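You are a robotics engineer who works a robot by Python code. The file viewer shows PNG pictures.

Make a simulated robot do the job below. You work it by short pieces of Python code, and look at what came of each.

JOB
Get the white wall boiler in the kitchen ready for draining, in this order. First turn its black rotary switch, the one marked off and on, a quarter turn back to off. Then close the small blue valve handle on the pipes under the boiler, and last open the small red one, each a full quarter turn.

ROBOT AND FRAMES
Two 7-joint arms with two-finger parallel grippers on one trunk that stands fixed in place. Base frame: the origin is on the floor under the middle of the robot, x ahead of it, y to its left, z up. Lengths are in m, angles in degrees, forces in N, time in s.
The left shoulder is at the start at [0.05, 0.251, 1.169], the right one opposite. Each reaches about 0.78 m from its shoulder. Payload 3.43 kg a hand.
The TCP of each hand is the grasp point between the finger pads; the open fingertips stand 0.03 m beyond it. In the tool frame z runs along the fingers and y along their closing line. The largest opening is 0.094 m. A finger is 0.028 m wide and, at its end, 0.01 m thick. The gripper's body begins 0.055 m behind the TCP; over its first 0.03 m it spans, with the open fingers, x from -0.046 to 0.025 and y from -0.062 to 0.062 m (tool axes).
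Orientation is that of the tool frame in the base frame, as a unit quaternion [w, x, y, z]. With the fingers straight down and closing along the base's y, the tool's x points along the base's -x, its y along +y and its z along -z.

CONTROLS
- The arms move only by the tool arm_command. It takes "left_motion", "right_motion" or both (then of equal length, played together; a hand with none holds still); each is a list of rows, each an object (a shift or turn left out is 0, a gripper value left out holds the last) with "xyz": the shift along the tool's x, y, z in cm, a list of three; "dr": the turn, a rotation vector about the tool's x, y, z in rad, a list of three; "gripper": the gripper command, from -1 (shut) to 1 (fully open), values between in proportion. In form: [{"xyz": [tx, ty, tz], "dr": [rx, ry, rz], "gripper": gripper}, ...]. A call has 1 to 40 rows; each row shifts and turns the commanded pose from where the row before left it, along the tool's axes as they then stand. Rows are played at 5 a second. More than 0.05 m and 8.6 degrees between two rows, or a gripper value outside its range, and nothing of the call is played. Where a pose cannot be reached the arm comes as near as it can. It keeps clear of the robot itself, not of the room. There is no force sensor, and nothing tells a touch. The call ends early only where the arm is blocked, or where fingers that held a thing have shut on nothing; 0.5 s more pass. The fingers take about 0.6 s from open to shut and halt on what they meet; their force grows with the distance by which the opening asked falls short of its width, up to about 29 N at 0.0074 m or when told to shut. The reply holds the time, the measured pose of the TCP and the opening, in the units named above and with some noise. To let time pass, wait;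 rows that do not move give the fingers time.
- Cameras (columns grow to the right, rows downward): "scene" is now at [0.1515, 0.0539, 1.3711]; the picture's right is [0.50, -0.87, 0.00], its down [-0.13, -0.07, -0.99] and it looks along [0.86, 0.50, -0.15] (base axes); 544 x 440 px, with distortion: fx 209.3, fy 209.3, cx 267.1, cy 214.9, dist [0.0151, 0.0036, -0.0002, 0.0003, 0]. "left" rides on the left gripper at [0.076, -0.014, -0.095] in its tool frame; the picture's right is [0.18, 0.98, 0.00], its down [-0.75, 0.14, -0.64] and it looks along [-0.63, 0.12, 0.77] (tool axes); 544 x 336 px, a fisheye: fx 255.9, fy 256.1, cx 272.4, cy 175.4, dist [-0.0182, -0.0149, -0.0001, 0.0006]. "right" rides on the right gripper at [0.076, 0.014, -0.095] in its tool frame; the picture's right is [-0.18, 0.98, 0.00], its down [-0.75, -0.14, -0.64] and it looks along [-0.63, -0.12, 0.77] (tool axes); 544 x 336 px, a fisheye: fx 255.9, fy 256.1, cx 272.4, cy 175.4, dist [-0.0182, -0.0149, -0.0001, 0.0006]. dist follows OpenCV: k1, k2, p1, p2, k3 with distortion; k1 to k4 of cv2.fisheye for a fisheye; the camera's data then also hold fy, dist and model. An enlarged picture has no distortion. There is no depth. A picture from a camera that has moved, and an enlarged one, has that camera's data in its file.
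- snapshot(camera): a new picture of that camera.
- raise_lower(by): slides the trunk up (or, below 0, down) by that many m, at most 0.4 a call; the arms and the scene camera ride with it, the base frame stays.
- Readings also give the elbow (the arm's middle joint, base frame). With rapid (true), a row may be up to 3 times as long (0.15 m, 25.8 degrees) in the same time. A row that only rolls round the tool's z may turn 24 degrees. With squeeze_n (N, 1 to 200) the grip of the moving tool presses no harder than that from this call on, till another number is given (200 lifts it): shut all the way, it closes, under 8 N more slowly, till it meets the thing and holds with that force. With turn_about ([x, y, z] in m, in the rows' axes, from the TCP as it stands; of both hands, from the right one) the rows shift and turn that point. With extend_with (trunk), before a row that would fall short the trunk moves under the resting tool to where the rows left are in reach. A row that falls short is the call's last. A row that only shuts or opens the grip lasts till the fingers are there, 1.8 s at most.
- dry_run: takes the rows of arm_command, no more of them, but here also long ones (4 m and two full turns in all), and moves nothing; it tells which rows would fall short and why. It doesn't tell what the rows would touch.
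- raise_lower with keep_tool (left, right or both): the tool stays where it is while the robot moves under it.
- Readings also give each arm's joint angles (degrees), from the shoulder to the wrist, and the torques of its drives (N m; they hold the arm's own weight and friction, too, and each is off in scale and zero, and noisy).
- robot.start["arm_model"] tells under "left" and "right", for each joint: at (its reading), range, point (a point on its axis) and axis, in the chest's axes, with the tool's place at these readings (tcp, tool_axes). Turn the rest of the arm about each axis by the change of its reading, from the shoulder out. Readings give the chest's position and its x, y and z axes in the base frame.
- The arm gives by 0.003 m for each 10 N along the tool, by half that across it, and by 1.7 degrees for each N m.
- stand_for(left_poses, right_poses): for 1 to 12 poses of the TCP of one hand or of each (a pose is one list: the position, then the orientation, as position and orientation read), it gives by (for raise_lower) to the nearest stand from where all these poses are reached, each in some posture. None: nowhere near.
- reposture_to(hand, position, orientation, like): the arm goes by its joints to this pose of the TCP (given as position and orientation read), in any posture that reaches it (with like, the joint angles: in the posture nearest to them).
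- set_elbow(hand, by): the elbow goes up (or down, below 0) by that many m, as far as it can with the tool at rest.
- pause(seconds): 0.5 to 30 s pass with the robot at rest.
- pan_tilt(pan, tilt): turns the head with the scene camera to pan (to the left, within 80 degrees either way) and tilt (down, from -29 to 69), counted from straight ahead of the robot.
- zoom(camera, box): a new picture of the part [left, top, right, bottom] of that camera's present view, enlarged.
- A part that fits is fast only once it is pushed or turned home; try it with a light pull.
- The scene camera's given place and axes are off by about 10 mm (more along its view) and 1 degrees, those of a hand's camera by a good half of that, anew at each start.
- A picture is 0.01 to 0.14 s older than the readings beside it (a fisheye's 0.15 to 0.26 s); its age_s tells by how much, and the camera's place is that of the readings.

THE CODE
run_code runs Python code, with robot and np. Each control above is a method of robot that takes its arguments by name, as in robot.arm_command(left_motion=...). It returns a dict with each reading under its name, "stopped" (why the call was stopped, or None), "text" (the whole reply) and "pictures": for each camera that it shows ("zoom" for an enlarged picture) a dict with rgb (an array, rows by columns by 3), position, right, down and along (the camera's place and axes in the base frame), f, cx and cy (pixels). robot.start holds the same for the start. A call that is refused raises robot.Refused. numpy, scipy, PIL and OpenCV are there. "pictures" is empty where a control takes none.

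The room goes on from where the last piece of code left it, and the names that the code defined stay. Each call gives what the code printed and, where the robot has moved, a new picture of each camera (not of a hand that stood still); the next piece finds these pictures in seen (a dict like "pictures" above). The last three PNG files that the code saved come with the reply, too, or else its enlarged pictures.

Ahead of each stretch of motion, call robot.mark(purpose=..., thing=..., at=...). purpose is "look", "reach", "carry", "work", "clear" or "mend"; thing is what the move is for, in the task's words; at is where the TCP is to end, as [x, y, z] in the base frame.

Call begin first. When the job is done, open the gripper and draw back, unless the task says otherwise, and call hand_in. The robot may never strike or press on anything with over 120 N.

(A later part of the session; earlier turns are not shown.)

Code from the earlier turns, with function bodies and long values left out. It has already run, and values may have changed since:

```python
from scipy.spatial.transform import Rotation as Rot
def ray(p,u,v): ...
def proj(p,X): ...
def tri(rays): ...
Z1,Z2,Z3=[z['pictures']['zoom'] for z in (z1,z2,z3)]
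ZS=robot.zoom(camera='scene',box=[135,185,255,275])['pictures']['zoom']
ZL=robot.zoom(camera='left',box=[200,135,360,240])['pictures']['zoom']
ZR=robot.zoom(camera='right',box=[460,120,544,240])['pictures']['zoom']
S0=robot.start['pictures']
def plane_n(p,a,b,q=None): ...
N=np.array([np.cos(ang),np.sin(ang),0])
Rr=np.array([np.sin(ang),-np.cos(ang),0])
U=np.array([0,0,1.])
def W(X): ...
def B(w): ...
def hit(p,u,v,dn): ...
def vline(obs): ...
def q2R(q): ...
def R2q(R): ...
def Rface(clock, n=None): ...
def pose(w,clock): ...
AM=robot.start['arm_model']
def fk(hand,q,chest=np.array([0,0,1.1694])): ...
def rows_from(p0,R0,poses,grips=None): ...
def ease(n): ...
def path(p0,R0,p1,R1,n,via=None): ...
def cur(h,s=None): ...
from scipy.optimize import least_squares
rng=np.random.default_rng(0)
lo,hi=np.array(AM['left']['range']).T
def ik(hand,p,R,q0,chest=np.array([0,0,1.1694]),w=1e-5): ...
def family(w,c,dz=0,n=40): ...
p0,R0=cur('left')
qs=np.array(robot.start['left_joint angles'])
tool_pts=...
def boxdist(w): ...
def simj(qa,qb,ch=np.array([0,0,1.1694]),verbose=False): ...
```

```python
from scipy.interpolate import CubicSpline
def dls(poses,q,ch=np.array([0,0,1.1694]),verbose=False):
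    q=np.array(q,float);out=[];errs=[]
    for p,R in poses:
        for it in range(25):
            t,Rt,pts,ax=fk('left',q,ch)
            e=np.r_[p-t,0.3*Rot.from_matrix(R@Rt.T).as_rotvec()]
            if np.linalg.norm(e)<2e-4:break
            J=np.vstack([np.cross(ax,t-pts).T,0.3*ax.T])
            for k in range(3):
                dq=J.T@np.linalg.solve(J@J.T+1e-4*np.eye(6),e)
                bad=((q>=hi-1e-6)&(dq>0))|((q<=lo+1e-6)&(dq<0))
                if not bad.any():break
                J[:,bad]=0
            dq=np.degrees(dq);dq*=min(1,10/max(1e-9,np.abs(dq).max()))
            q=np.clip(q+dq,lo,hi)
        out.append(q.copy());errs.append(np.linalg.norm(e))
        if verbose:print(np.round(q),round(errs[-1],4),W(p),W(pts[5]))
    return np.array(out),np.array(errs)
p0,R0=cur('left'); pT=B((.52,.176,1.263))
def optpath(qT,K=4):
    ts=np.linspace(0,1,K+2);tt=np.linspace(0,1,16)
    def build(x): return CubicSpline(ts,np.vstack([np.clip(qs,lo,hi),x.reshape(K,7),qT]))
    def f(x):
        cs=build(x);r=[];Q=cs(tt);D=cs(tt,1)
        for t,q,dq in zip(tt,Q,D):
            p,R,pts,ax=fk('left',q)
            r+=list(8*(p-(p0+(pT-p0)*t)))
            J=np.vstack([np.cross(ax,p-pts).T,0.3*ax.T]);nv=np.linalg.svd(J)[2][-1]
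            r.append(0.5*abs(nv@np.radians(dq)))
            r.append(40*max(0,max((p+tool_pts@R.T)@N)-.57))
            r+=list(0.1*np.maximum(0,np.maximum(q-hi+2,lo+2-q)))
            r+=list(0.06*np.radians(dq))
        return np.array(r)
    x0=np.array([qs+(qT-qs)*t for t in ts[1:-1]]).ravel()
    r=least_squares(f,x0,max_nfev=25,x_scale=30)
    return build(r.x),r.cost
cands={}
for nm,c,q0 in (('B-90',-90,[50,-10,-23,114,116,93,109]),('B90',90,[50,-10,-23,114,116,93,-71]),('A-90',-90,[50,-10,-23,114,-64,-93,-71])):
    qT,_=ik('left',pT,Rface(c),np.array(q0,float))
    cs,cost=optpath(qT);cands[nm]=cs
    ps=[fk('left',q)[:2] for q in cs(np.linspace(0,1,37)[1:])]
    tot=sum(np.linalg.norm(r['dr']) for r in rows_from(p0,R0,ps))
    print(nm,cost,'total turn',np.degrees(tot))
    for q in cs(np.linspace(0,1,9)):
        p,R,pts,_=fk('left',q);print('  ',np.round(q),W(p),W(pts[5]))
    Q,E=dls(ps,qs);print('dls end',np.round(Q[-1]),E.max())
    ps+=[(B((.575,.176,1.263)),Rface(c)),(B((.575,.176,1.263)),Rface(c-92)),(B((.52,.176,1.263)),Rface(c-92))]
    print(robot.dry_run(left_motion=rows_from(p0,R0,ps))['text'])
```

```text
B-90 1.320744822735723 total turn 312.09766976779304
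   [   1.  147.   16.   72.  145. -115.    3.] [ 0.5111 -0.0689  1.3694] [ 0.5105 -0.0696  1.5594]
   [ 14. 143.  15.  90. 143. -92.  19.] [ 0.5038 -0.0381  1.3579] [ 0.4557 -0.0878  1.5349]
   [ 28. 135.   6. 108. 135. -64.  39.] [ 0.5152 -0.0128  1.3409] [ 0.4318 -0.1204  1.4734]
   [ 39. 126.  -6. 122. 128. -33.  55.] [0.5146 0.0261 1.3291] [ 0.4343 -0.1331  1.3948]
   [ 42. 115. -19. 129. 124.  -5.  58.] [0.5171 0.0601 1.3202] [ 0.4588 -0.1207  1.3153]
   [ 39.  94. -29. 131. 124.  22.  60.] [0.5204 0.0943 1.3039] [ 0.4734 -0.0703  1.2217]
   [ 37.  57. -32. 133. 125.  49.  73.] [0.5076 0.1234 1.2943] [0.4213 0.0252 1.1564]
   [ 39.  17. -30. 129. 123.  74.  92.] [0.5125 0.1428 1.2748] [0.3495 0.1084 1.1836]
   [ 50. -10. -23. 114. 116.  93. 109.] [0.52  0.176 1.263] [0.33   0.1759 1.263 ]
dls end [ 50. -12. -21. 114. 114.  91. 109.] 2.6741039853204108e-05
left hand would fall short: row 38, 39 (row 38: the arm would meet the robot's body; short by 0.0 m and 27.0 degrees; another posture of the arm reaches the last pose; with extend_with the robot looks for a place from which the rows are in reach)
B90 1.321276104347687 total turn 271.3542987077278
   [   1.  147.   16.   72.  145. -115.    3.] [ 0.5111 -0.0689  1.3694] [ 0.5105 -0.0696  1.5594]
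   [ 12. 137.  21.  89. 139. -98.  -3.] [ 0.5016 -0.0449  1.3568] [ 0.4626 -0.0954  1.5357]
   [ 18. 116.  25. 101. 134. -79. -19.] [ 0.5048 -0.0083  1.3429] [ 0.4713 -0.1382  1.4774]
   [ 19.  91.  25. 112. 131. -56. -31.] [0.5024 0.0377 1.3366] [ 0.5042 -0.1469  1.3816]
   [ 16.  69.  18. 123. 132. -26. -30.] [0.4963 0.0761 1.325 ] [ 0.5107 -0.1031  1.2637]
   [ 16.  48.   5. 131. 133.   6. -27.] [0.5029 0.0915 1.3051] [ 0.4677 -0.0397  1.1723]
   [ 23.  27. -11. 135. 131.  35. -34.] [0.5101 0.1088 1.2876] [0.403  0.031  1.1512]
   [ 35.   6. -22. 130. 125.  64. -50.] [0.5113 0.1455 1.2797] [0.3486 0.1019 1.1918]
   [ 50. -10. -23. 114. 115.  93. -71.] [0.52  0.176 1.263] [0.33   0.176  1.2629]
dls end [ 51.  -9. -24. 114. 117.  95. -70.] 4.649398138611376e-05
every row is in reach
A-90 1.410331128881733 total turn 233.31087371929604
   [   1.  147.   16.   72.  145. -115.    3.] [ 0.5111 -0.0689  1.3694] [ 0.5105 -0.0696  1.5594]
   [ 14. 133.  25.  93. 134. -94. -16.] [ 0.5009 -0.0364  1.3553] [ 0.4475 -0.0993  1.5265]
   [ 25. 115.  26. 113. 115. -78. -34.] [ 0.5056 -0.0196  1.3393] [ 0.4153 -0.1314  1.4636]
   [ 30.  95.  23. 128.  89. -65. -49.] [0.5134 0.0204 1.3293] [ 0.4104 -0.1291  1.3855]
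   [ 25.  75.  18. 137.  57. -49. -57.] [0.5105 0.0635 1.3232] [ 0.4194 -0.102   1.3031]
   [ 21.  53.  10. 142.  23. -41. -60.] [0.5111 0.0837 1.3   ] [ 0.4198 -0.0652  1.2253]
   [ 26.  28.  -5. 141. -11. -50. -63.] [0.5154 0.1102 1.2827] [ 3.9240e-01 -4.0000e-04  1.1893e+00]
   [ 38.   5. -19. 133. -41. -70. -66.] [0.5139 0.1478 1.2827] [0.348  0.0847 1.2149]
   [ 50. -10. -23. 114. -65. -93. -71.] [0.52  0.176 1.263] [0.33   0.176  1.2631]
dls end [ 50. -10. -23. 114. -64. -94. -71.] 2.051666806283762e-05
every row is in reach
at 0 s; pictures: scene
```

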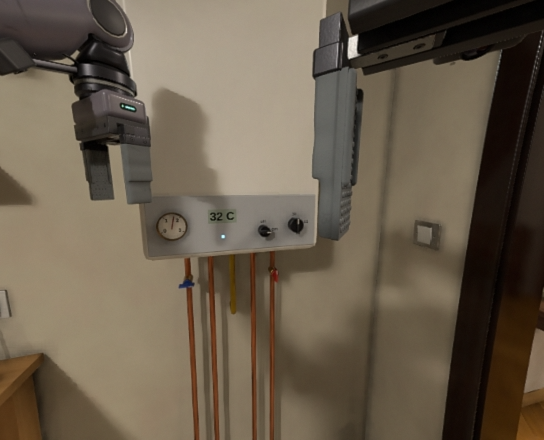

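```python
cs=cands['A-90']
def retime(dense,p0,R0,n):
    rr=rows_from(p0,R0,dense)
    c=np.cumsum([np.hypot(np.linalg.norm(r['dr'])/0.15,np.linalg.norm(r['xyz'])/4) for r in rr]);c/=c[-1]
    v=np.minimum(1,np.minimum(np.arange(1,n+1),np.arange(n,0,-1))/3);s=np.cumsum(v)/v.sum()
    return [dense[min(len(dense)-1,int(np.searchsorted(c,x-1e-9)))] for x in s]
dense=[fk('left',q)[:2] for q in cs(np.linspace(0,1,801)[1:])]
dense[-1]=(pT,Rface(-90))
ps1=retime(dense,p0,R0,31)
rows1=rows_from(p0,R0,ps1,[None]*3+[-0.1]+[None]*27)
print(max(np.degrees(np.linalg.norm(r['dr'])) for r in rows1),max(np.linalg.norm(r['xyz']) for r in rows1))
print(np.round([max((p+tool_pts@R.T)@N) for p,R in ps1],3))
ex=[((.57,.176,1.263),-90),((.57,.176,1.263),-184),((.52,.176,1.263),-180),((.56,.08,1.08),-135),((.70,-.025,1.058),-90),((.785,-.025,1.058),-90),((.785,-.025,1.058),-184),((.70,-.025,1.058),-180),((.70,.265,1.058),-180)]
print(robot.dry_run(left_motion=rows_from(p0,R0,ps1+[(B(w),Rface(c)) for w,c in ex]))['text'])
Q,E=dls(ps1+[(B(w),Rface(c)) for w,c in ex],qs,verbose=True)
```

```text
8.63799893154788 1.611533766676556
[0.586 0.583 0.578 0.57  0.57  0.569 0.567 0.569 0.57  0.571 0.571 0.57
 0.568 0.564 0.559 0.559 0.56  0.563 0.568 0.571 0.57  0.565 0.57  0.571
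 0.57  0.566 0.56  0.555 0.552 0.55  0.55 ]
every row is in reach
[   2.  146.   17.   73.  145. -113.    2.] 0.0 [ 0.5106 -0.0654  1.3683] [ 0.5062 -0.0701  1.5582]
[   4.  145.   19.   76.  144. -110.   -0.] 0.0 [ 0.5093 -0.0591  1.3662] [ 0.4977 -0.0717  1.5555]
[   6.  142.   20.   80.  142. -106.   -3.] 0.0 [ 0.5072 -0.0518  1.3638] [ 0.486  -0.0755  1.5511]
[   8.  140.   22.   84.  140. -102.   -7.] 0.0 [ 0.5048 -0.0455  1.3613] [ 0.4736 -0.0814  1.5453]
[ 10. 137.  23.  88. 138. -98. -11.] 0.0 [ 0.5028 -0.041   1.3589] [ 0.462  -0.0883  1.5384]
[ 13. 134.  24.  92. 135. -95. -15.] 0.0 [ 0.5013 -0.0374  1.3563] [ 0.4511 -0.0964  1.5298]
[ 16. 130.  25.  96. 132. -91. -19.] 0.0 [ 0.5005 -0.0345  1.3533] [ 0.441  -0.105   1.5193]
[ 18. 127.  26. 100. 129. -88. -23.] 0.0 [ 0.5006 -0.0319  1.3501] [ 0.4328 -0.1128  1.5081]
[ 21. 123.  26. 105. 125. -84. -27.] 0.0 [ 0.5016 -0.0287  1.3465] [ 0.4254 -0.1205  1.4944]
[ 23. 119.  26. 108. 120. -81. -31.] 0.0 [ 0.5033 -0.025   1.343 ] [ 0.4198 -0.1265  1.4802]
[ 25. 115.  25. 112. 116. -78. -34.] 0.0 [ 0.5055 -0.0198  1.3394] [ 0.4155 -0.1312  1.4643]
[ 27. 111.  25. 116. 111. -75. -38.] 0.0 [ 0.5078 -0.0133  1.3362] [ 0.4125 -0.134   1.4478]
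[ 29. 107.  24. 120. 105. -72. -42.] 0.0 [ 0.51   -0.0054  1.3336] [ 0.4107 -0.1349  1.4308]
[ 30. 102.  23. 123.  99. -69. -45.] 0.0 [0.5119 0.0043 1.3314] [ 0.4099 -0.1339  1.4126]
[ 31.  98.  21. 126.  92. -66. -48.] 0.0 [0.5131 0.0155 1.3298] [ 0.41   -0.1308  1.3935]
[ 31.  92.  20. 129.  85. -62. -50.] 0.0 [0.5135 0.0278 1.3288] [ 0.4112 -0.1259  1.3734]
[ 31.  87.  19. 132.  76. -59. -53.] 0.0 [0.513  0.0405 1.3279] [ 0.4133 -0.1194  1.3521]
[ 29.  81.  18. 135.  67. -55. -55.] 0.0 [0.5119 0.0527 1.3264] [ 0.4162 -0.1114  1.329 ]
[ 27.  74.  17. 137.  57. -50. -58.] 0.0001 [0.5105 0.0638 1.323 ] [ 0.4195 -0.1017  1.3022]
[ 23.  67.  16. 139.  45. -45. -59.] 0.0 [0.5096 0.0728 1.3163] [ 0.4221 -0.0899  1.2716]
[ 21.  57.  12. 141.  29. -42. -60.] 0.0 [0.5104 0.0805 1.3049] [ 0.4217 -0.0734  1.2375]
[ 22.  46.   5. 142.  12. -42. -61.] 0.0 [0.5125 0.0903 1.2923] [ 0.4142 -0.0486  1.2077]
[ 24.  35.  -2. 142.  -4. -47. -62.] 0.0 [0.5146 0.1028 1.2846] [ 0.4009 -0.018   1.1919]
[ 28.  24.  -9. 140. -18. -53. -63.] 0.0 [0.5158 0.1169 1.282 ] [0.3846 0.015  1.1898]
[ 33.  16. -14. 138. -29. -61. -64.] 0.0002 [0.5155 0.1313 1.2822] [0.3676 0.0472 1.1975]
[ 37.   8. -19. 134. -39. -69. -65.] 0.0001 [0.5142 0.1448 1.2828] [0.3516 0.0776 1.2111]
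[ 42.   2. -22. 129. -47. -76. -66.] 0.0001 [0.513  0.1565 1.2819] [0.3383 0.1059 1.2269]
[ 45.  -3. -23. 124. -54. -83. -68.] 0.0 [0.513  0.1658 1.2784] [0.3296 0.1319 1.2421]
[ 48.  -7. -24. 119. -59. -89. -69.] 0.0 [0.5153 0.1721 1.2721] [0.3269 0.155  1.2543]
[ 50.  -8. -24. 115. -62. -93. -70.] 0.0 [0.5182 0.175  1.2663] [0.3283 0.1693 1.2605]
[ 51.  -9. -23. 114. -64. -94. -70.] 0.0 [0.52  0.176 1.263] [0.33   0.176  1.2631]
[ 52.  -6. -18. 109. -58. -89. -68.] 0.0 [0.57  0.176 1.263] [0.38  0.176 1.263]
[ 49. -20.  -7. 109. -68. -75.  19.] 0.0001 [0.57  0.176 1.263] [0.38  0.176 1.263]
[ 46. -23. -15. 114. -73. -80.  14.] 0.0001 [0.52  0.176 1.263] [0.33  0.176 1.263]
[ 10.   1. -12. 129. -61. -70.  -7.] 0.0 [0.56 0.08 1.08] [0.37 0.08 1.08]
[  6.  32.   6. 117. -33. -61. -37.] 0.0 [ 0.7   -0.025  1.058] [ 0.51  -0.025  1.058]
[ 18.  35.   5.  97. -30. -50. -35.] 0.0 [ 0.785 -0.025  1.058] [ 0.595 -0.025  1.058]
[ 28.   5.  31.  97. -26. -34.  15.] 0.0 [ 0.785 -0.025  1.058] [ 0.595 -0.025  1.058]
[ 17.  -3.  28. 117. -28. -41.  11.] 0.0 [ 0.7   -0.025  1.058] [ 0.51  -0.025  1.058]
[ 47. -21.  17.  63. -98. -42.  65.] 0.0 [0.7   0.265 1.058] [0.51  0.265 1.058]
at 0 s; pictures: scene
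```

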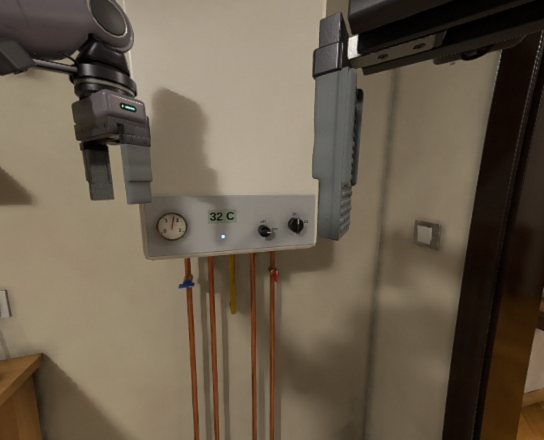

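```python
ps1=retime(dense,p0,R0,33)
g=[None]*33
for i in range(10): g[3+i]=1-1.1*(i+1)/10
rows1=rows_from(p0,R0,ps1,g)
print(max(np.degrees(np.linalg.norm(r['dr'])) for r in rows1))
t=robot.dry_run(left_motion=rows1)['text'];print(t)
def show(s):
    p,R=cur('left',s)
    print('stopped',s['stopped'],'t',s['clock'],'W',W(p),'z',W(R[:,2]),'clock',round(np.degrees(np.arctan2(R[:,0]@Rr,R[2,0])),1),'grip',s['left_gripper_width'])
    print(s['left_joint angles'],s['left_joint torques'],s['chest position'],s['trunk travel left (down, up)'])
if 'every row' in t:
    robot.mark(purpose='reach',thing='black rotary switch marked off and on',at=[float(v) for v in pT])
    st=robot.arm_command(left_motion=rows1);show(st);print(st['text'])
```

```text
7.98177469289802
every row is in reach
stopped None t 7.2 W [0.5193 0.176  1.2633] z [ 1.     -0.0019 -0.    ] clock -90.0 grip 0.0422
[53.8, -2.9, -28.1, 113.5, -59.0, -100.7, -66.5] [15.79, -2.12, 1.31, 2.54, -0.41, 0.97, -0.12] [0.0001, -0.0006, 1.1694] [-0.384, 0.047]
clock: 7.2
left_position: [0.4946, 0.2367, 1.2633]
left_orientation: [0.274, 0.274, 0.652, 0.652]
left_gripper_width: 0.0422
left_joint angles: [53.8, -2.9, -28.1, 113.5, -59.0, -100.7, -66.5]
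left_joint torques: [15.79, -2.12, 1.31, 2.54, -0.41, 0.97, -0.12]
left_elbow: [0.3021, 0.2266, 1.0081]
right_position: [0.278, 0.0376, 1.3698]
right_orientation: [0.001, 0.001, 1.0, 0.001]
right_gripper_width: 0.094
right_joint angles: [149.3, -5.2, -88.9, 55.7, -34.5, 115.1, -105.0]
right_joint torques: [8.47, 4.86, 2.5, -3.9, 0.03, 0.11, -0.1]
right_elbow: [0.1996, -0.2059, 1.4209]
left joints allow a turn about the tool's z of: [110.0, -80.0]
trunk travel left (down, up): [-0.384, 0.047]
chest position: [0.0001, -0.0006, 1.1694]
chest axes: [[1.0, 0.0, 0.0001], [0.0, 1.0, 0.0], [-0.0001, 0.0, 1.0]]
head pan, tilt: [30.1, 8.5]
at 7 s; pictures: scene, left
```

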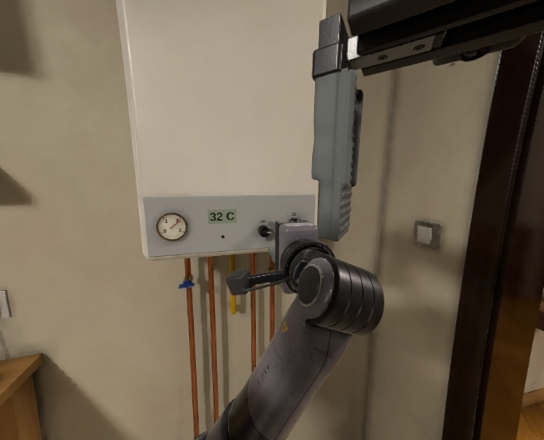

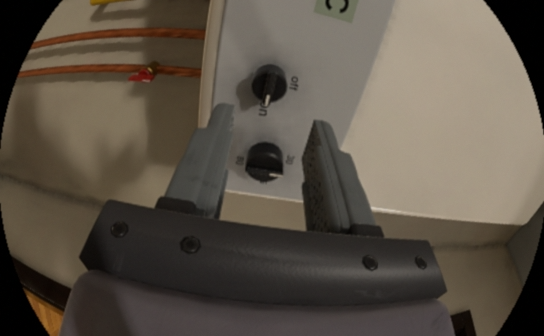

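```python
P1=dict(seen)
a=robot.zoom(camera='left',box=[215,45,325,135]);L1=a['pictures']['zoom']
b=robot.zoom(camera='left',box=[110,45,180,105]);L1r=b['pictures']['zoom']
c=robot.zoom(camera='scene',box=[140,185,320,275]);S1=c['pictures']['zoom']
print(a['clock'],c['clock'])
for z in (L1,L1r,S1):
    print({a:b for a,b in z.items() if a!='rgb'}, z['rgb'].shape)
```

```text
Traceback (most recent call last):
  File "code12", line 6, in <module>
    print(a['clock'],c['clock'])
          ~^^^^^^^^^
KeyError: 'clock'
at 7 s; pictures: 120_zoom.png, 121_zoom.png, 122_zoom.png
```

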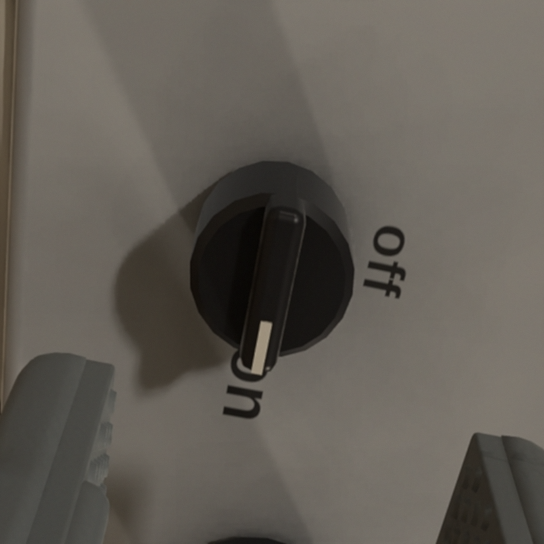

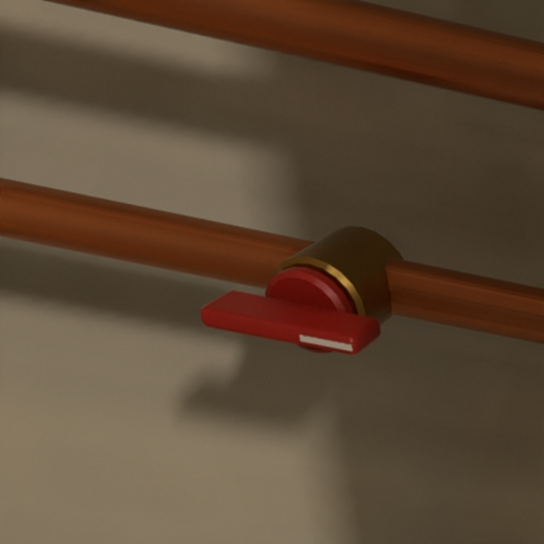

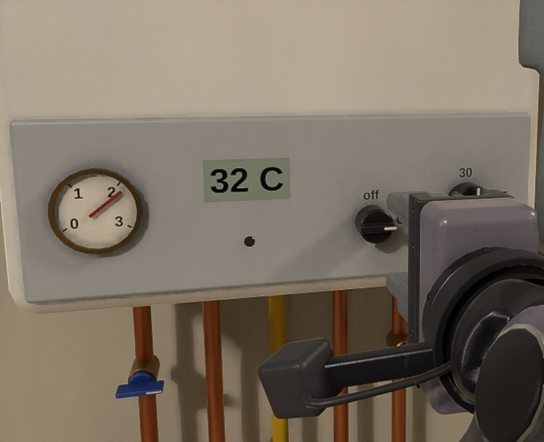

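```python
L1b=robot.zoom(camera='left',box=[195,85,345,215])['pictures']['zoom']
L1c=robot.zoom(camera='left',box=[190,0,410,150])['pictures']['zoom']
L1d=robot.zoom(camera='left',box=[240,58,304,122])['pictures']['zoom']
st1=st
for z in (L1,L1r,S1,L1b,L1c,L1d):
    print({a:b for a,b in z.items() if a!='rgb'}, z['rgb'].shape)
```

```text
{'position': array([0.3728, 0.2248, 1.2477]), 'right': array([-0.1294,  0.1297,  0.9831]), 'down': array([ 0.0682, -0.9879,  0.1393]), 'along': array([0.9893, 0.0851, 0.1189]), 'f': 1123.8, 'cx': 284.4, 'cy': 684.0, 'age_s': 0.208} (544, 544, 3)
{'position': array([0.3728, 0.2248, 1.2477]), 'right': array([-0.1294,  0.1297,  0.9831]), 'down': array([ 0.0682, -0.9879,  0.1393]), 'along': array([0.9893, 0.0851, 0.1189]), 'f': 1176.6, 'cx': 1002.9, 'cy': 849.0, 'age_s': 0.208} (544, 544, 3)
{'position': array([0.1515, 0.0539, 1.3711]), 'right': array([ 0.5011, -0.8654,  0.    ]), 'down': array([-0.1285, -0.0744, -0.9889]), 'along': array([ 0.8558,  0.4956, -0.1484]), 'f': 635.4, 'cx': 383.6, 'cy': 174.9, 'age_s': 0.131} (442, 544, 3)
{'position': array([0.3728, 0.2248, 1.2477]), 'right': array([-0.1294,  0.1297,  0.9831]), 'down': array([ 0.0682, -0.9879,  0.1393]), 'along': array([0.9893, 0.0851, 0.1189]), 'f': 857.6, 'cx': 281.2, 'cy': 366.8, 'age_s': 0.208} (544, 544, 3)
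{'position': array([0.3728, 0.2248, 1.2477]), 'right': array([-0.1294,  0.1297,  0.9831]), 'down': array([ 0.0682, -0.9879,  0.1393]), 'along': array([0.9893, 0.0851, 0.1189]), 'f': 462.1, 'cx': 190.2, 'cy': 520.1, 'age_s': 0.208} (544, 544, 3)
{'position': array([0.3728, 0.2248, 1.2477]), 'right': array([-0.1294,  0.1297,  0.9831]), 'down': array([ 0.0682, -0.9879,  0.1393]), 'along': array([0.9893, 0.0851, 0.1189]), 'f': 1890.8, 'cx': 275.3, 'cy': 944.3, 'age_s': 0.208} (544, 544, 3)
at 7 s; pictures: 123_zoom.png, 124_zoom.png, 125_zoom.png
```

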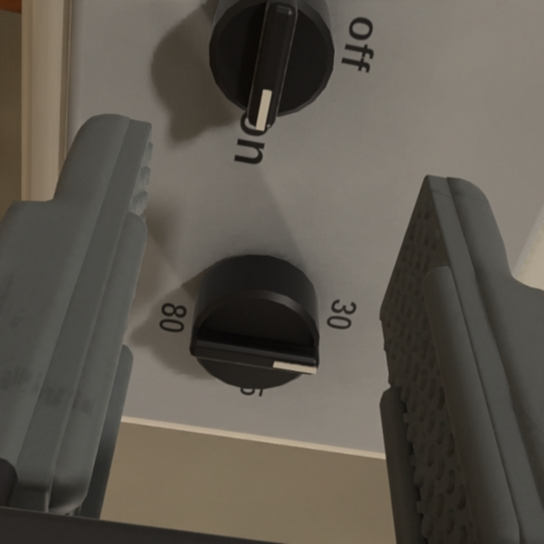

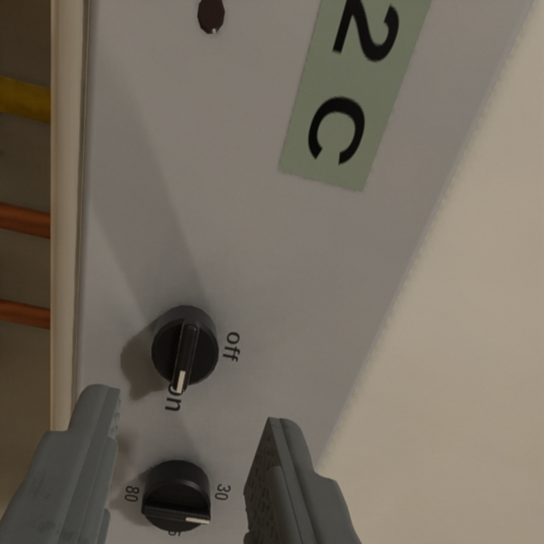

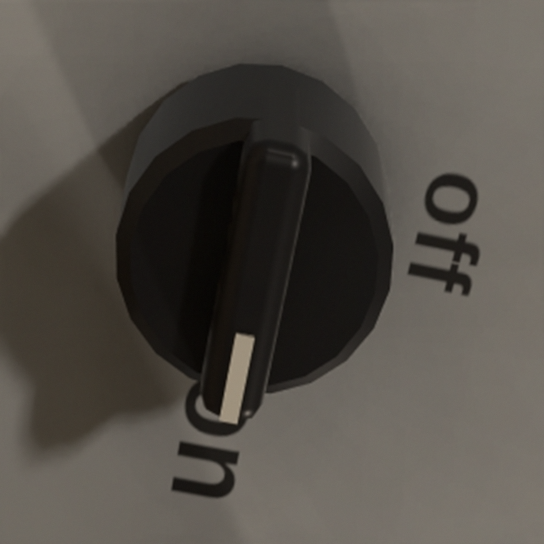

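```python
for p in (ZS,Z1,Z2,Z3,S1,S0['scene']): p['cam']='scene'
for p in (ZL,L1,L1r,L1b,L1c,L1d,S0['left']): p['cam']='left'
for p in (ZR,S0['right']): p['cam']='right'
PAN={'led':[(ZS,398,251),(ZL,78,352),(ZR,425,285),(L1c,211,14)],
 'dLR':[(ZS,459,186),(L1c,278,171)],'dUR':[(ZS,458,125),(L1c,362,192)],
 'o':[(Z1,130.5,199.5),(L1d,451,198)],'n':[(Z1,218,244),(L1d,205,476)],'30':[(Z1,328,153.5),(L1b,342,315)]}
PTS={'nb':[(ZS,165.5,217),(ZL,296,285),(ZR,502,263)],'g0':[(ZS,134,224),(ZL,334,266)],'g3':[(ZS,202,220),(ZL,261,300)],'g2':[(ZS,190,177),(ZL,271,341)],
 'sw_in':[(Z1,166,265),(L1d,245,335)],'sw_out':[(Z1,189.5,264),(L1d,228.5,422.5)],
 'k_out':[(Z1,353,184.5),(L1b,317,371)],'k_in':[(Z1,353,214.5),(L1b,273.5,365)],
 'r_out':[(Z3,289,182),(L1r,352,348)],'r_in':[(Z3,289,219),(L1r,300,338.5)]}
PIP={'p1':[(Z2,252,80),(Z2,271,400),(ZL,424,125),(ZL,388,5)],'p2':[(Z2,435,80),(Z2,448,400),(ZL,348,155),(ZL,324,5)],
 'p3':[(Z3,74,80),(Z3,77,400),(ZL,217,225),(ZL,227,5),(L1r,540,75),(L1r,350,33)],'p4':[(Z3,248,80),(Z3,247,400),(ZL,157,255),(ZL,190,5),(L1r,5,208),(L1r,540,315)]}
FING=[(L1b,151,123,st1,-1),(L1b,427,176,st1,1),(ZL,531,75,robot.start,1)]
CI={'scene':0,'left':1,'right':2}
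def corr(p,x):
    c=x[6*CI[p['cam']]:6*CI[p['cam']]+6];M=np.column_stack([p['right'],p['down'],p['along']])
    M2=M@Rot.from_rotvec(c[3:]).as_matrix();q={k:v for k,v in p.items() if k!='rgb'}
    q.update(position=p['position']+M@c[:3],right=M2[:,0],down=M2[:,1],along=M2[:,2]);return q
def BA():
    names=list(PAN)+list(PTS);OB={**PAN,**PTS}
    x0=np.r_[np.zeros(18),0,.612,.007,0.001,.855,np.concatenate([tri([ray(*o) for o in OB[k]])[0] for k in names]),[-.03,.043,.193,.267]]
    def f(x):
        r=list(x[:6]/np.r_[.006,.006,.01,.011,.011,.011])+list(x[6:18]/np.tile(np.r_[.0035,.0035,.005,.006,.006,.006],2))
        n=N*np.cos(x[18])-Rr*np.sin(x[18]);rr=np.cross(n,U);C={}
        def cc(p):
            if id(p) not in C:C[id(p)]=corr(p,x)
            return C[id(p)]
        for i,k in enumerate(names):
            X=x[23+3*i:26+3*i]
            for p,u,v in OB[k]: r+=list((proj(cc(p),X)-[u,v])/np.hypot(1.0,p['f']*.0012))
            if k in PAN:r.append((X@n-x[19]+(.001 if k=='led' else 0))/.0005)
        for j,k in enumerate(PIP):
            X=n*x[22]+rr*x[-4+j]
            for p,u,v in PIP[k]:
                o,d=ray(cc(p),u,v);m=np.cross(X-o,U);m/=np.linalg.norm(m);r.append(m@d/.002)
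        for p,u,v,s,sg in FING:
            t,R=cur('left',s);r+=list((proj(cc(p),t+R@[x[20],sg*(s['left_gripper_width']/2+x[21]),.03])-[u,v])/(p['f']*.006))
        r+=[(x[20]-.007)/.003,(x[21]-.001)/.001]
        return np.array(r)
    s=least_squares(f,x0,x_scale=.01);x=s.x;cov=np.linalg.inv(s.jac.T@s.jac)
    print('cost',s.cost,len(s.fun),len(x));print(np.round(x[:18].reshape(3,6),4));print('yaw',44.3+np.degrees(x[18]),np.degrees(np.sqrt(cov[18,18])),np.round(x[19:23],4),np.round(x[-4:],4))
    T=np.array([N,Rr,U]);res={}
    for i,k in enumerate(names):
        sl=slice(23+3*i,26+3*i);res[k]=x[sl];print(k,W(x[sl]),np.round(np.sqrt(np.diag(T@cov[sl,sl]@T.T)),4))
    return x,res
X,res=BA()
dF=(W(res['sw_in'])[0]+W(res['sw_out'])[0])/2
l=corr(L1d,X);s=corr(Z1,X)
print('bar ends',W(hit(l,277,150,dF)),W(hit(l,228.5,422.5,dF)),W(hit(s,121,267,dF)))
for d in (.592,.596,.60,.604): print(d,'disc',W(hit(l,254,256,d)),W(hit(s,150,260,d)),W(hit(l,116,250,d)),W(hit(l,393,262,d)))
for d in (.608,.612,.616): print(d,'foot edge',W(hit(l,280,65,d)),W(hit(s,107,253,d)))
```

```text
cost 12.274851826524408 122 75
[[-0.0015  0.0007  0.0124 -0.0062 -0.0145  0.0018]
 [ 0.0008  0.0041  0.0026 -0.0034  0.0025 -0.0059]
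 [-0.0011  0.003   0.0024 -0.003  -0.0023  0.0031]]
yaw 45.50135034704192 0.761330604154801 [0.6159 0.0127 0.0016 0.8349] [-0.0134  0.0561  0.1958  0.2657]
led [0.6167 0.0778 1.2504] [0.0018 0.0017 0.0006]
dLR [0.6183 0.1084 1.2805] [0.0019 0.0019 0.0007]
dUR [0.6183 0.1085 1.3107] [0.0019 0.0019 0.0009]
o [0.6195 0.1653 1.2795] [0.0021 0.0023 0.0006]
n [0.6202 0.2005 1.26  ] [0.0024 0.0026 0.0006]
30 [0.6211 0.2451 1.2943] [0.0028 0.0032 0.0009]
nb [ 0.6119 -0.0239  1.2741] [0.0016 0.0014 0.0012]
g0 [ 0.6135 -0.0373  1.2714] [0.0016 0.0014 0.0013]
g3 [ 0.6139 -0.0091  1.2713] [0.0016 0.0015 0.0012]
g2 [ 0.6136 -0.0128  1.2915] [0.0016 0.0015 0.0012]
sw_in [0.5938 0.173  1.2598] [0.003  0.0025 0.0005]
sw_out [0.5935 0.1816 1.2598] [0.0029 0.0025 0.0005]
k_out [0.5943 0.245  1.2861] [0.0024 0.0031 0.0008]
k_in [0.5946 0.2454 1.2746] [0.0025 0.0031 0.0007]
r_out [0.7948 0.253  1.0768] [0.0126 0.0059 0.0058]
r_in [0.7944 0.253  1.062 ] [0.0128 0.006  0.0063]
bar ends [0.5936 0.1561 1.2596] [0.5936 0.1817 1.2598] [0.5936 0.1564 1.2601]
0.592 disc [0.592  0.165  1.2592] [0.592  0.1667 1.2624] [0.592  0.1668 1.247 ] [0.592  0.1631 1.2715]
0.596 disc [0.596  0.1664 1.2594] [0.596  0.1676 1.2614] [0.596  0.1683 1.247 ] [0.596  0.1645 1.272 ]
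0.6 disc [0.6    0.1679 1.2597] [0.6    0.1685 1.2605] [0.6    0.1697 1.2469] [0.6    0.1659 1.2726]
0.604 disc [0.604  0.1693 1.2599] [0.604  0.1694 1.2595] [0.604  0.1712 1.2469] [0.604  0.1673 1.2731]
0.608 foot edge [0.608  0.153  1.2593] [0.608  0.1541 1.2621]
0.612 foot edge [0.612  0.1541 1.2595] [0.612  0.1548 1.2612]
0.616 foot edge [0.616  0.1552 1.2597] [0.616  0.1556 1.2602]
at 7 s; pictures: none, as the robot has not moved
```

```python
a2=np.radians(45.2);N2=np.array([np.cos(a2),np.sin(a2),0])
pG=B((.582,.1697,1.2598))
p0,R0=cur('left')
ps=path(p0,R0,pG,Rface(-90,N2),5,via=pG-N2*.03)
t=robot.dry_run(left_motion=rows_from(p0,R0,ps+[(pG,Rface(-90-12*i,N2)) for i in range(1,9)]+[(pG-N2*.05,Rface(-184,N2))]))['text'];print(t)
if 'every row' in t:
    robot.mark(purpose='reach',thing='black rotary switch marked off and on',at=[float(v) for v in pG])
    st=robot.arm_command(left_motion=rows_from(p0,R0,ps));show(st);print([l for l in st['text'].split('\n') if 'allow' in l])
    st2=st
    L2=robot.zoom(camera='left',box=[200,70,350,190])['pictures']['zoom']
    S2=robot.zoom(camera='scene',box=[240,205,310,260])['pictures']['zoom']
```

```text
every row is in reach
stopped None t 8.5 W [0.5824 0.1709 1.2593] z [ 0.9999 -0.0096  0.0032] clock -90.0 grip 0.0422
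[53.8, 2.0, -21.2, 108.2, -52.4, -92.8, -63.2] [15.89, -0.75, 0.98, 2.79, -0.49, 0.88, -0.03] [0.0002, -0.0006, 1.1695] [-0.384, 0.047]
["left joints allow a turn about the tool's z of: [140.0, -100.0]"]
at 9 s; pictures: scene, left, 128_zoom.png, 129_zoom.png
```

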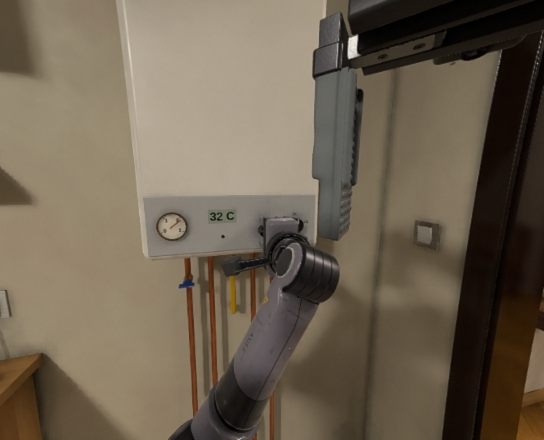

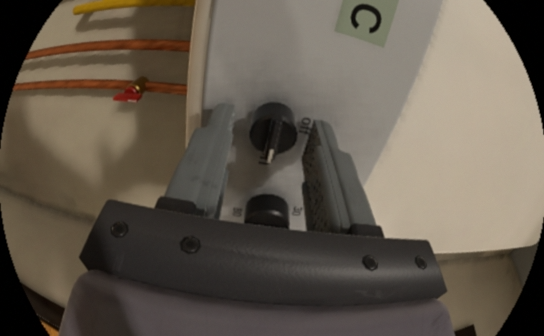

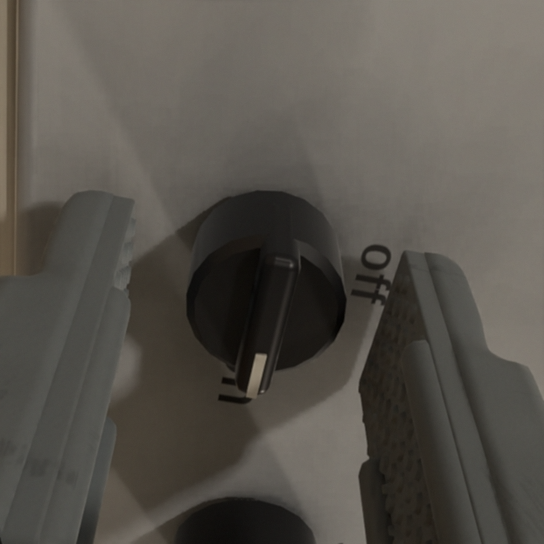

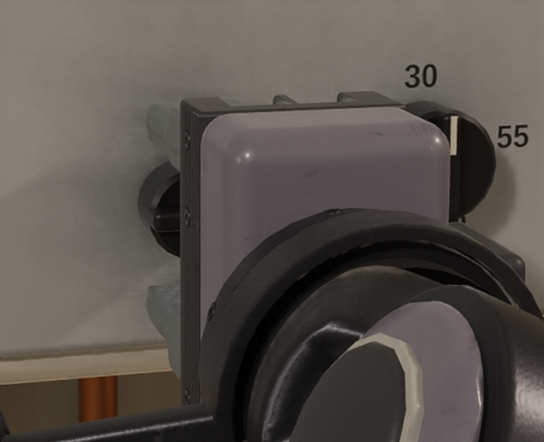

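```python
L2['cam']='left';S2['cam']='scene';P2=dict(seen)
print('pred',[np.round(proj(corr(L2,X),res[k]),1) for k in ('o','sw_in','sw_out')])
PAN['o'].append((L2,376,257));PTS['sw_in'].append((L2,261.5,354));PTS['sw_out'].append((L2,252,397))
X,res=BA()
dF=(W(res['sw_in'])[0]+W(res['sw_out'])[0])/2
print('bar ends',W(hit(corr(L1d,X),277,150,dF)),W(res['sw_out']),W(hit(corr(L2,X),280,260,dF)))
for d in (.60,.604,.608): print(d,'disc',W(hit(corr(L1d,X),254,256,d)),W(hit(corr(L2,X),266,304,d)))
t,R=cur('left')
for sg in(-1,1):print(proj(corr(S2,X),t+R@[.0127,sg*.0227,.03]))
L2r=robot.zoom(camera='left',box=[100,65,165,120])['pictures']['zoom'];L2r['cam']='left'
L2c=robot.zoom(camera='left',box=[190,0,410,150])['pictures']['zoom'];L2c['cam']='left'
```

```text
pred [array([371.3, 258.9]), array([253.7, 358.9]), array([243.7, 403.2])]
cost 25.11796091419254 128 75
[[-0.0004  0.0021  0.0103 -0.0013 -0.0161  0.0043]
 [-0.0004  0.005   0.0018 -0.0019  0.0088 -0.0002]
 [-0.0011  0.0031  0.0016 -0.0028 -0.0018  0.0035]]
yaw 45.52013813176388 0.7306456288752451 [0.6162 0.0121 0.0018 0.8439] [-0.0153  0.0553  0.197   0.268 ]
led [0.6169 0.0774 1.2508] [0.0016 0.0016 0.0006]
dLR [0.6187 0.1083 1.2812] [0.0016 0.0017 0.0006]
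dUR [0.6186 0.1084 1.3117] [0.0016 0.0018 0.0008]
o [0.6198 0.1656 1.2803] [0.0017 0.002  0.0006]
n [0.6206 0.201  1.2605] [0.002  0.0022 0.0005]
30 [0.6215 0.246  1.295 ] [0.0023 0.0027 0.0008]
nb [ 0.6118 -0.0243  1.2753] [0.0015 0.0014 0.0011]
g0 [ 0.6135 -0.0378  1.2727] [0.0016 0.0014 0.0012]
g3 [ 0.6139 -0.0096  1.2724] [0.0016 0.0015 0.0011]
g2 [ 0.6134 -0.0132  1.2927] [0.0016 0.0015 0.0011]
sw_in [0.5951 0.1736 1.2605] [0.0018 0.0019 0.0005]
sw_out [0.5954 0.1826 1.2606] [0.0017 0.002  0.0005]
k_out [0.5946 0.2459 1.2866] [0.0021 0.0026 0.0007]
k_in [0.595  0.2463 1.275 ] [0.0022 0.0027 0.0007]
r_out [0.8003 0.2542 1.0763] [0.0127 0.0057 0.0057]
r_in [0.8004 0.2542 1.0612] [0.0129 0.0058 0.0063]
bar ends [0.5953 0.1568 1.26  ] [0.5954 0.1826 1.2606] [0.5953 0.1569 1.2604]
0.6 disc [0.6    0.1681 1.26  ] [0.6    0.1672 1.2604]
0.604 disc [0.604  0.1695 1.2602] [0.604  0.1695 1.2609]
0.608 disc [0.608  0.1709 1.2605] [0.608  0.1718 1.2615]
[148.45069548 287.48406879]
[146.57779997 135.78525908]
at 9 s; pictures: 131_zoom.png, 132_zoom.png
```

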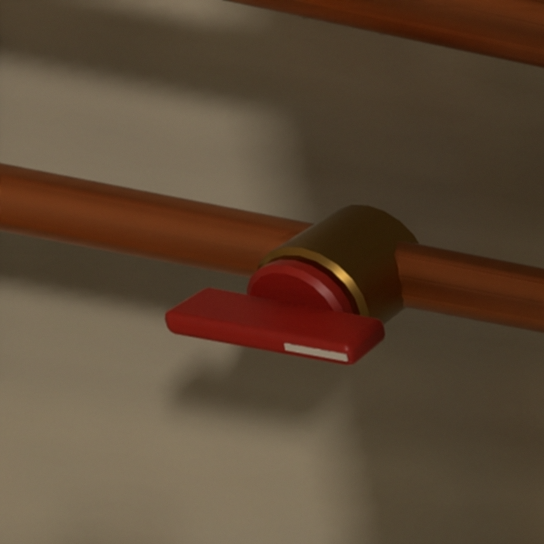

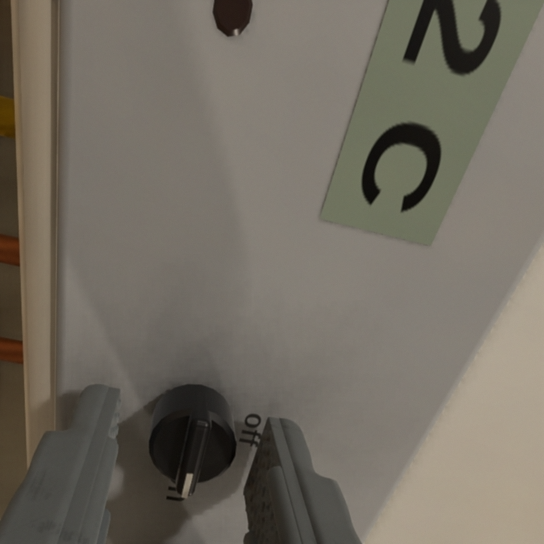

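```python
robot.mark(purpose='work',thing='black rotary switch: turn back to off',at=[float(v) for v in pG])
st=robot.arm_command(left_motion=[{'xyz':[0.06,0.04,0.05],'gripper':-1}],squeeze_n=20);show(st)
if st['stopped'] is None and 0.02<st['left_gripper_width']<0.03:
    st=robot.arm_command(left_motion=[{'dr':[0,0,float(np.radians(-a))]} for a in (10,18,20,20,16,8)]);show(st)
L3=robot.zoom(camera='left',box=[200,70,350,190])['pictures']['zoom']
S3=robot.zoom(camera='scene',box=[140,185,320,275])['pictures']['zoom']
```

```text
stopped None t 10.2 W [0.5825 0.1685 1.2606] z [ 0.9999 -0.0109  0.    ] clock -90.0 grip 0.0259
[53.9, 2.0, -21.0, 108.3, -52.2, -92.9, -63.6] [14.92, -0.9, 1.13, 2.61, -0.26, 0.19, -0.08] [-0.0, -0.0007, 1.1695] [-0.384, 0.047]
stopped None t 12.0 W [0.5814 0.1692 1.2602] z [ 9.999e-01 -1.360e-02 -4.000e-04] clock 178.3 grip 0.026
[50.2, -10.9, -11.0, 108.3, -61.6, -81.3, 20.7] [14.04, -2.84, 0.16, 2.24, 0.28, 0.57, 0.4] [-0.0013, 0.0008, 1.1697] [-0.384, 0.047]
at 12 s; pictures: scene, left, 135_zoom.png, 136_zoom.png
```

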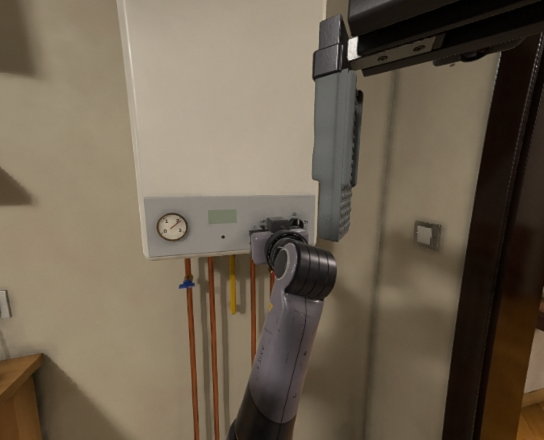

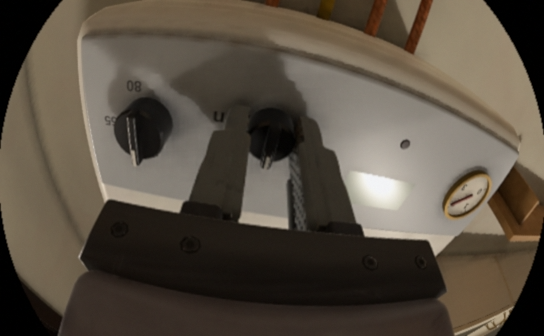

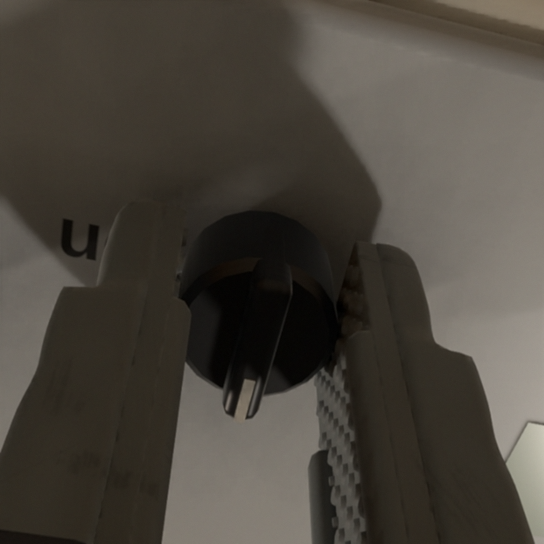

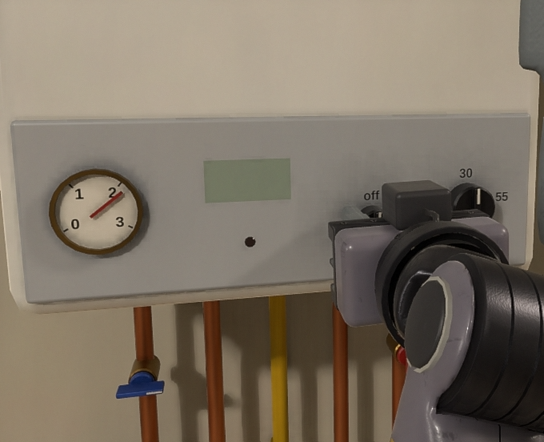

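```python
L3['cam']='left';st3=st
def clock_of(p,tail,head,d):
    a,b=W(hit(corr(p,X),*tail,d)),W(hit(corr(p,X),*head,d));return round(float(np.degrees(np.arctan2(b[1]-a[1],b[2]-a[2]))),1),a,b
ck=clock_of(L3,(272,285),(240,419),.595);print(ck)
if abs(ck[0])<5:
    pB=pG-N2*.05
    robot.mark(purpose='clear',thing='black rotary switch',at=[float(v) for v in pB])
    st=robot.arm_command(left_motion=[{'gripper':-0.1},{'xyz':[0,0,-1.2]},{'xyz':[0,0,-2.3]},{'xyz':[0,0,-1.5]}]);show(st)
    if st['stopped'] is None:
        robot.mark(purpose='reach',thing='small blue valve handle',at=[float(v) for v in pB-U*.112])
        st=robot.raise_lower(by=-0.112);show(st);st4=st
        S4b=robot.zoom(camera='scene',box=[160,225,215,270])['pictures']['zoom']
        S4r=robot.zoom(camera='scene',box=[250,220,300,262])['pictures']['zoom']
        S4s=robot.zoom(camera='scene',box=[240,155,320,210])['pictures']['zoom']
```

```text
(-1.3, array([0.595 , 0.1666, 1.2518]), array([0.595 , 0.166 , 1.2777]))
stopped None t 13.6 W [0.5317 0.1706 1.2613] z [ 9.999e-01 -1.360e-02 -4.000e-04] clock 178.3 grip 0.0419
[49.0, -11.3, -19.7, 113.5, -65.2, -90.0, 20.4] [15.81, -2.47, 0.39, 2.44, -0.42, 0.92, -0.05] [-0.0004, 0.0003, 1.1684] [-0.384, 0.047]
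stopped None t 15.6 W [0.5324 0.1687 1.1487] z [ 9.999e-01 -1.490e-02  1.000e-04] clock 178.3 grip 0.0419
[49.3, -11.2, -19.7, 113.3, -65.1, -90.2, 20.4] [14.86, -1.69, -0.13, 3.13, -0.39, 1.02, 0.05] [-0.0002, 0.0004, 1.0578] [-0.272, 0.159]
at 16 s; pictures: scene, right, left, 140_zoom.png, 141_zoom.png, 142_zoom.png
```

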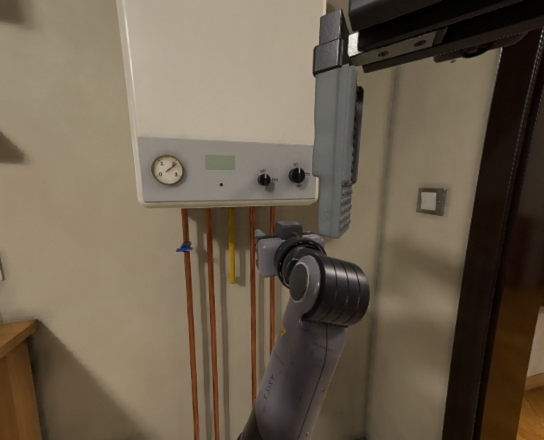

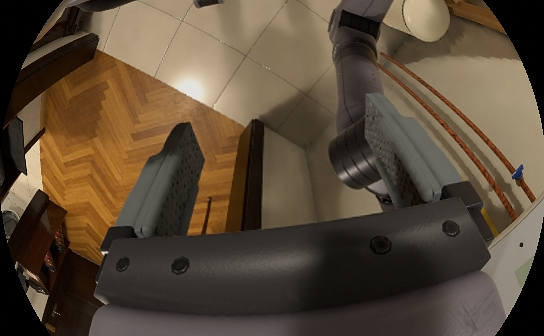

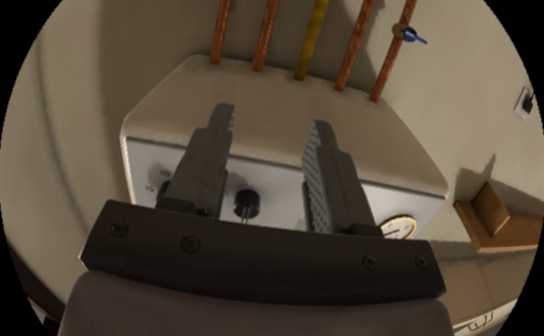

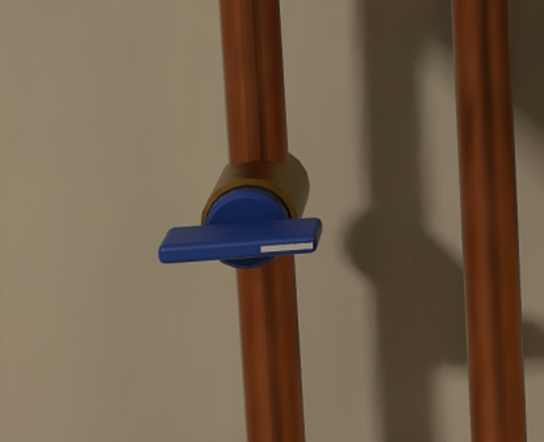

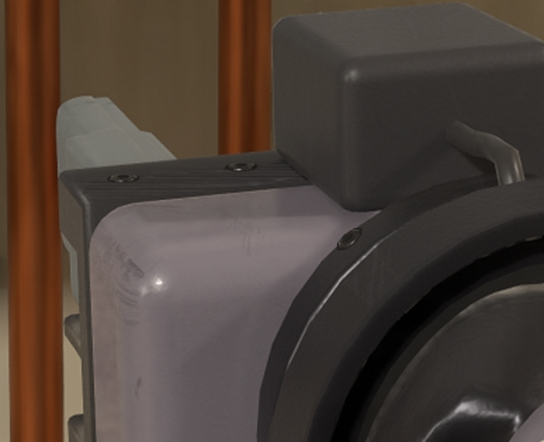

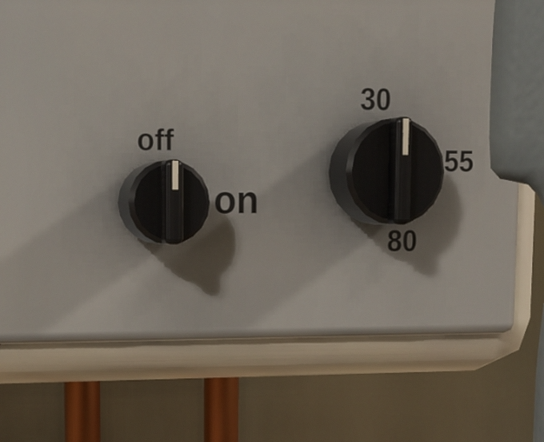

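```python
P4=dict(seen)
L4b=robot.zoom(camera='left',box=[380,10,440,60])['pictures']['zoom'];L4b['cam']='left'
for p in (S4b,S4r,S4s):p['cam']='scene'
print(L4b['f'])
print(clock_of(S4s,(174,240),(175,161),.595))
```

```text
1091.4
(1.2, array([0.595 , 0.1702, 1.2509]), array([0.595 , 0.1707, 1.2752]))
at 16 s; pictures: 144_zoom.png
```

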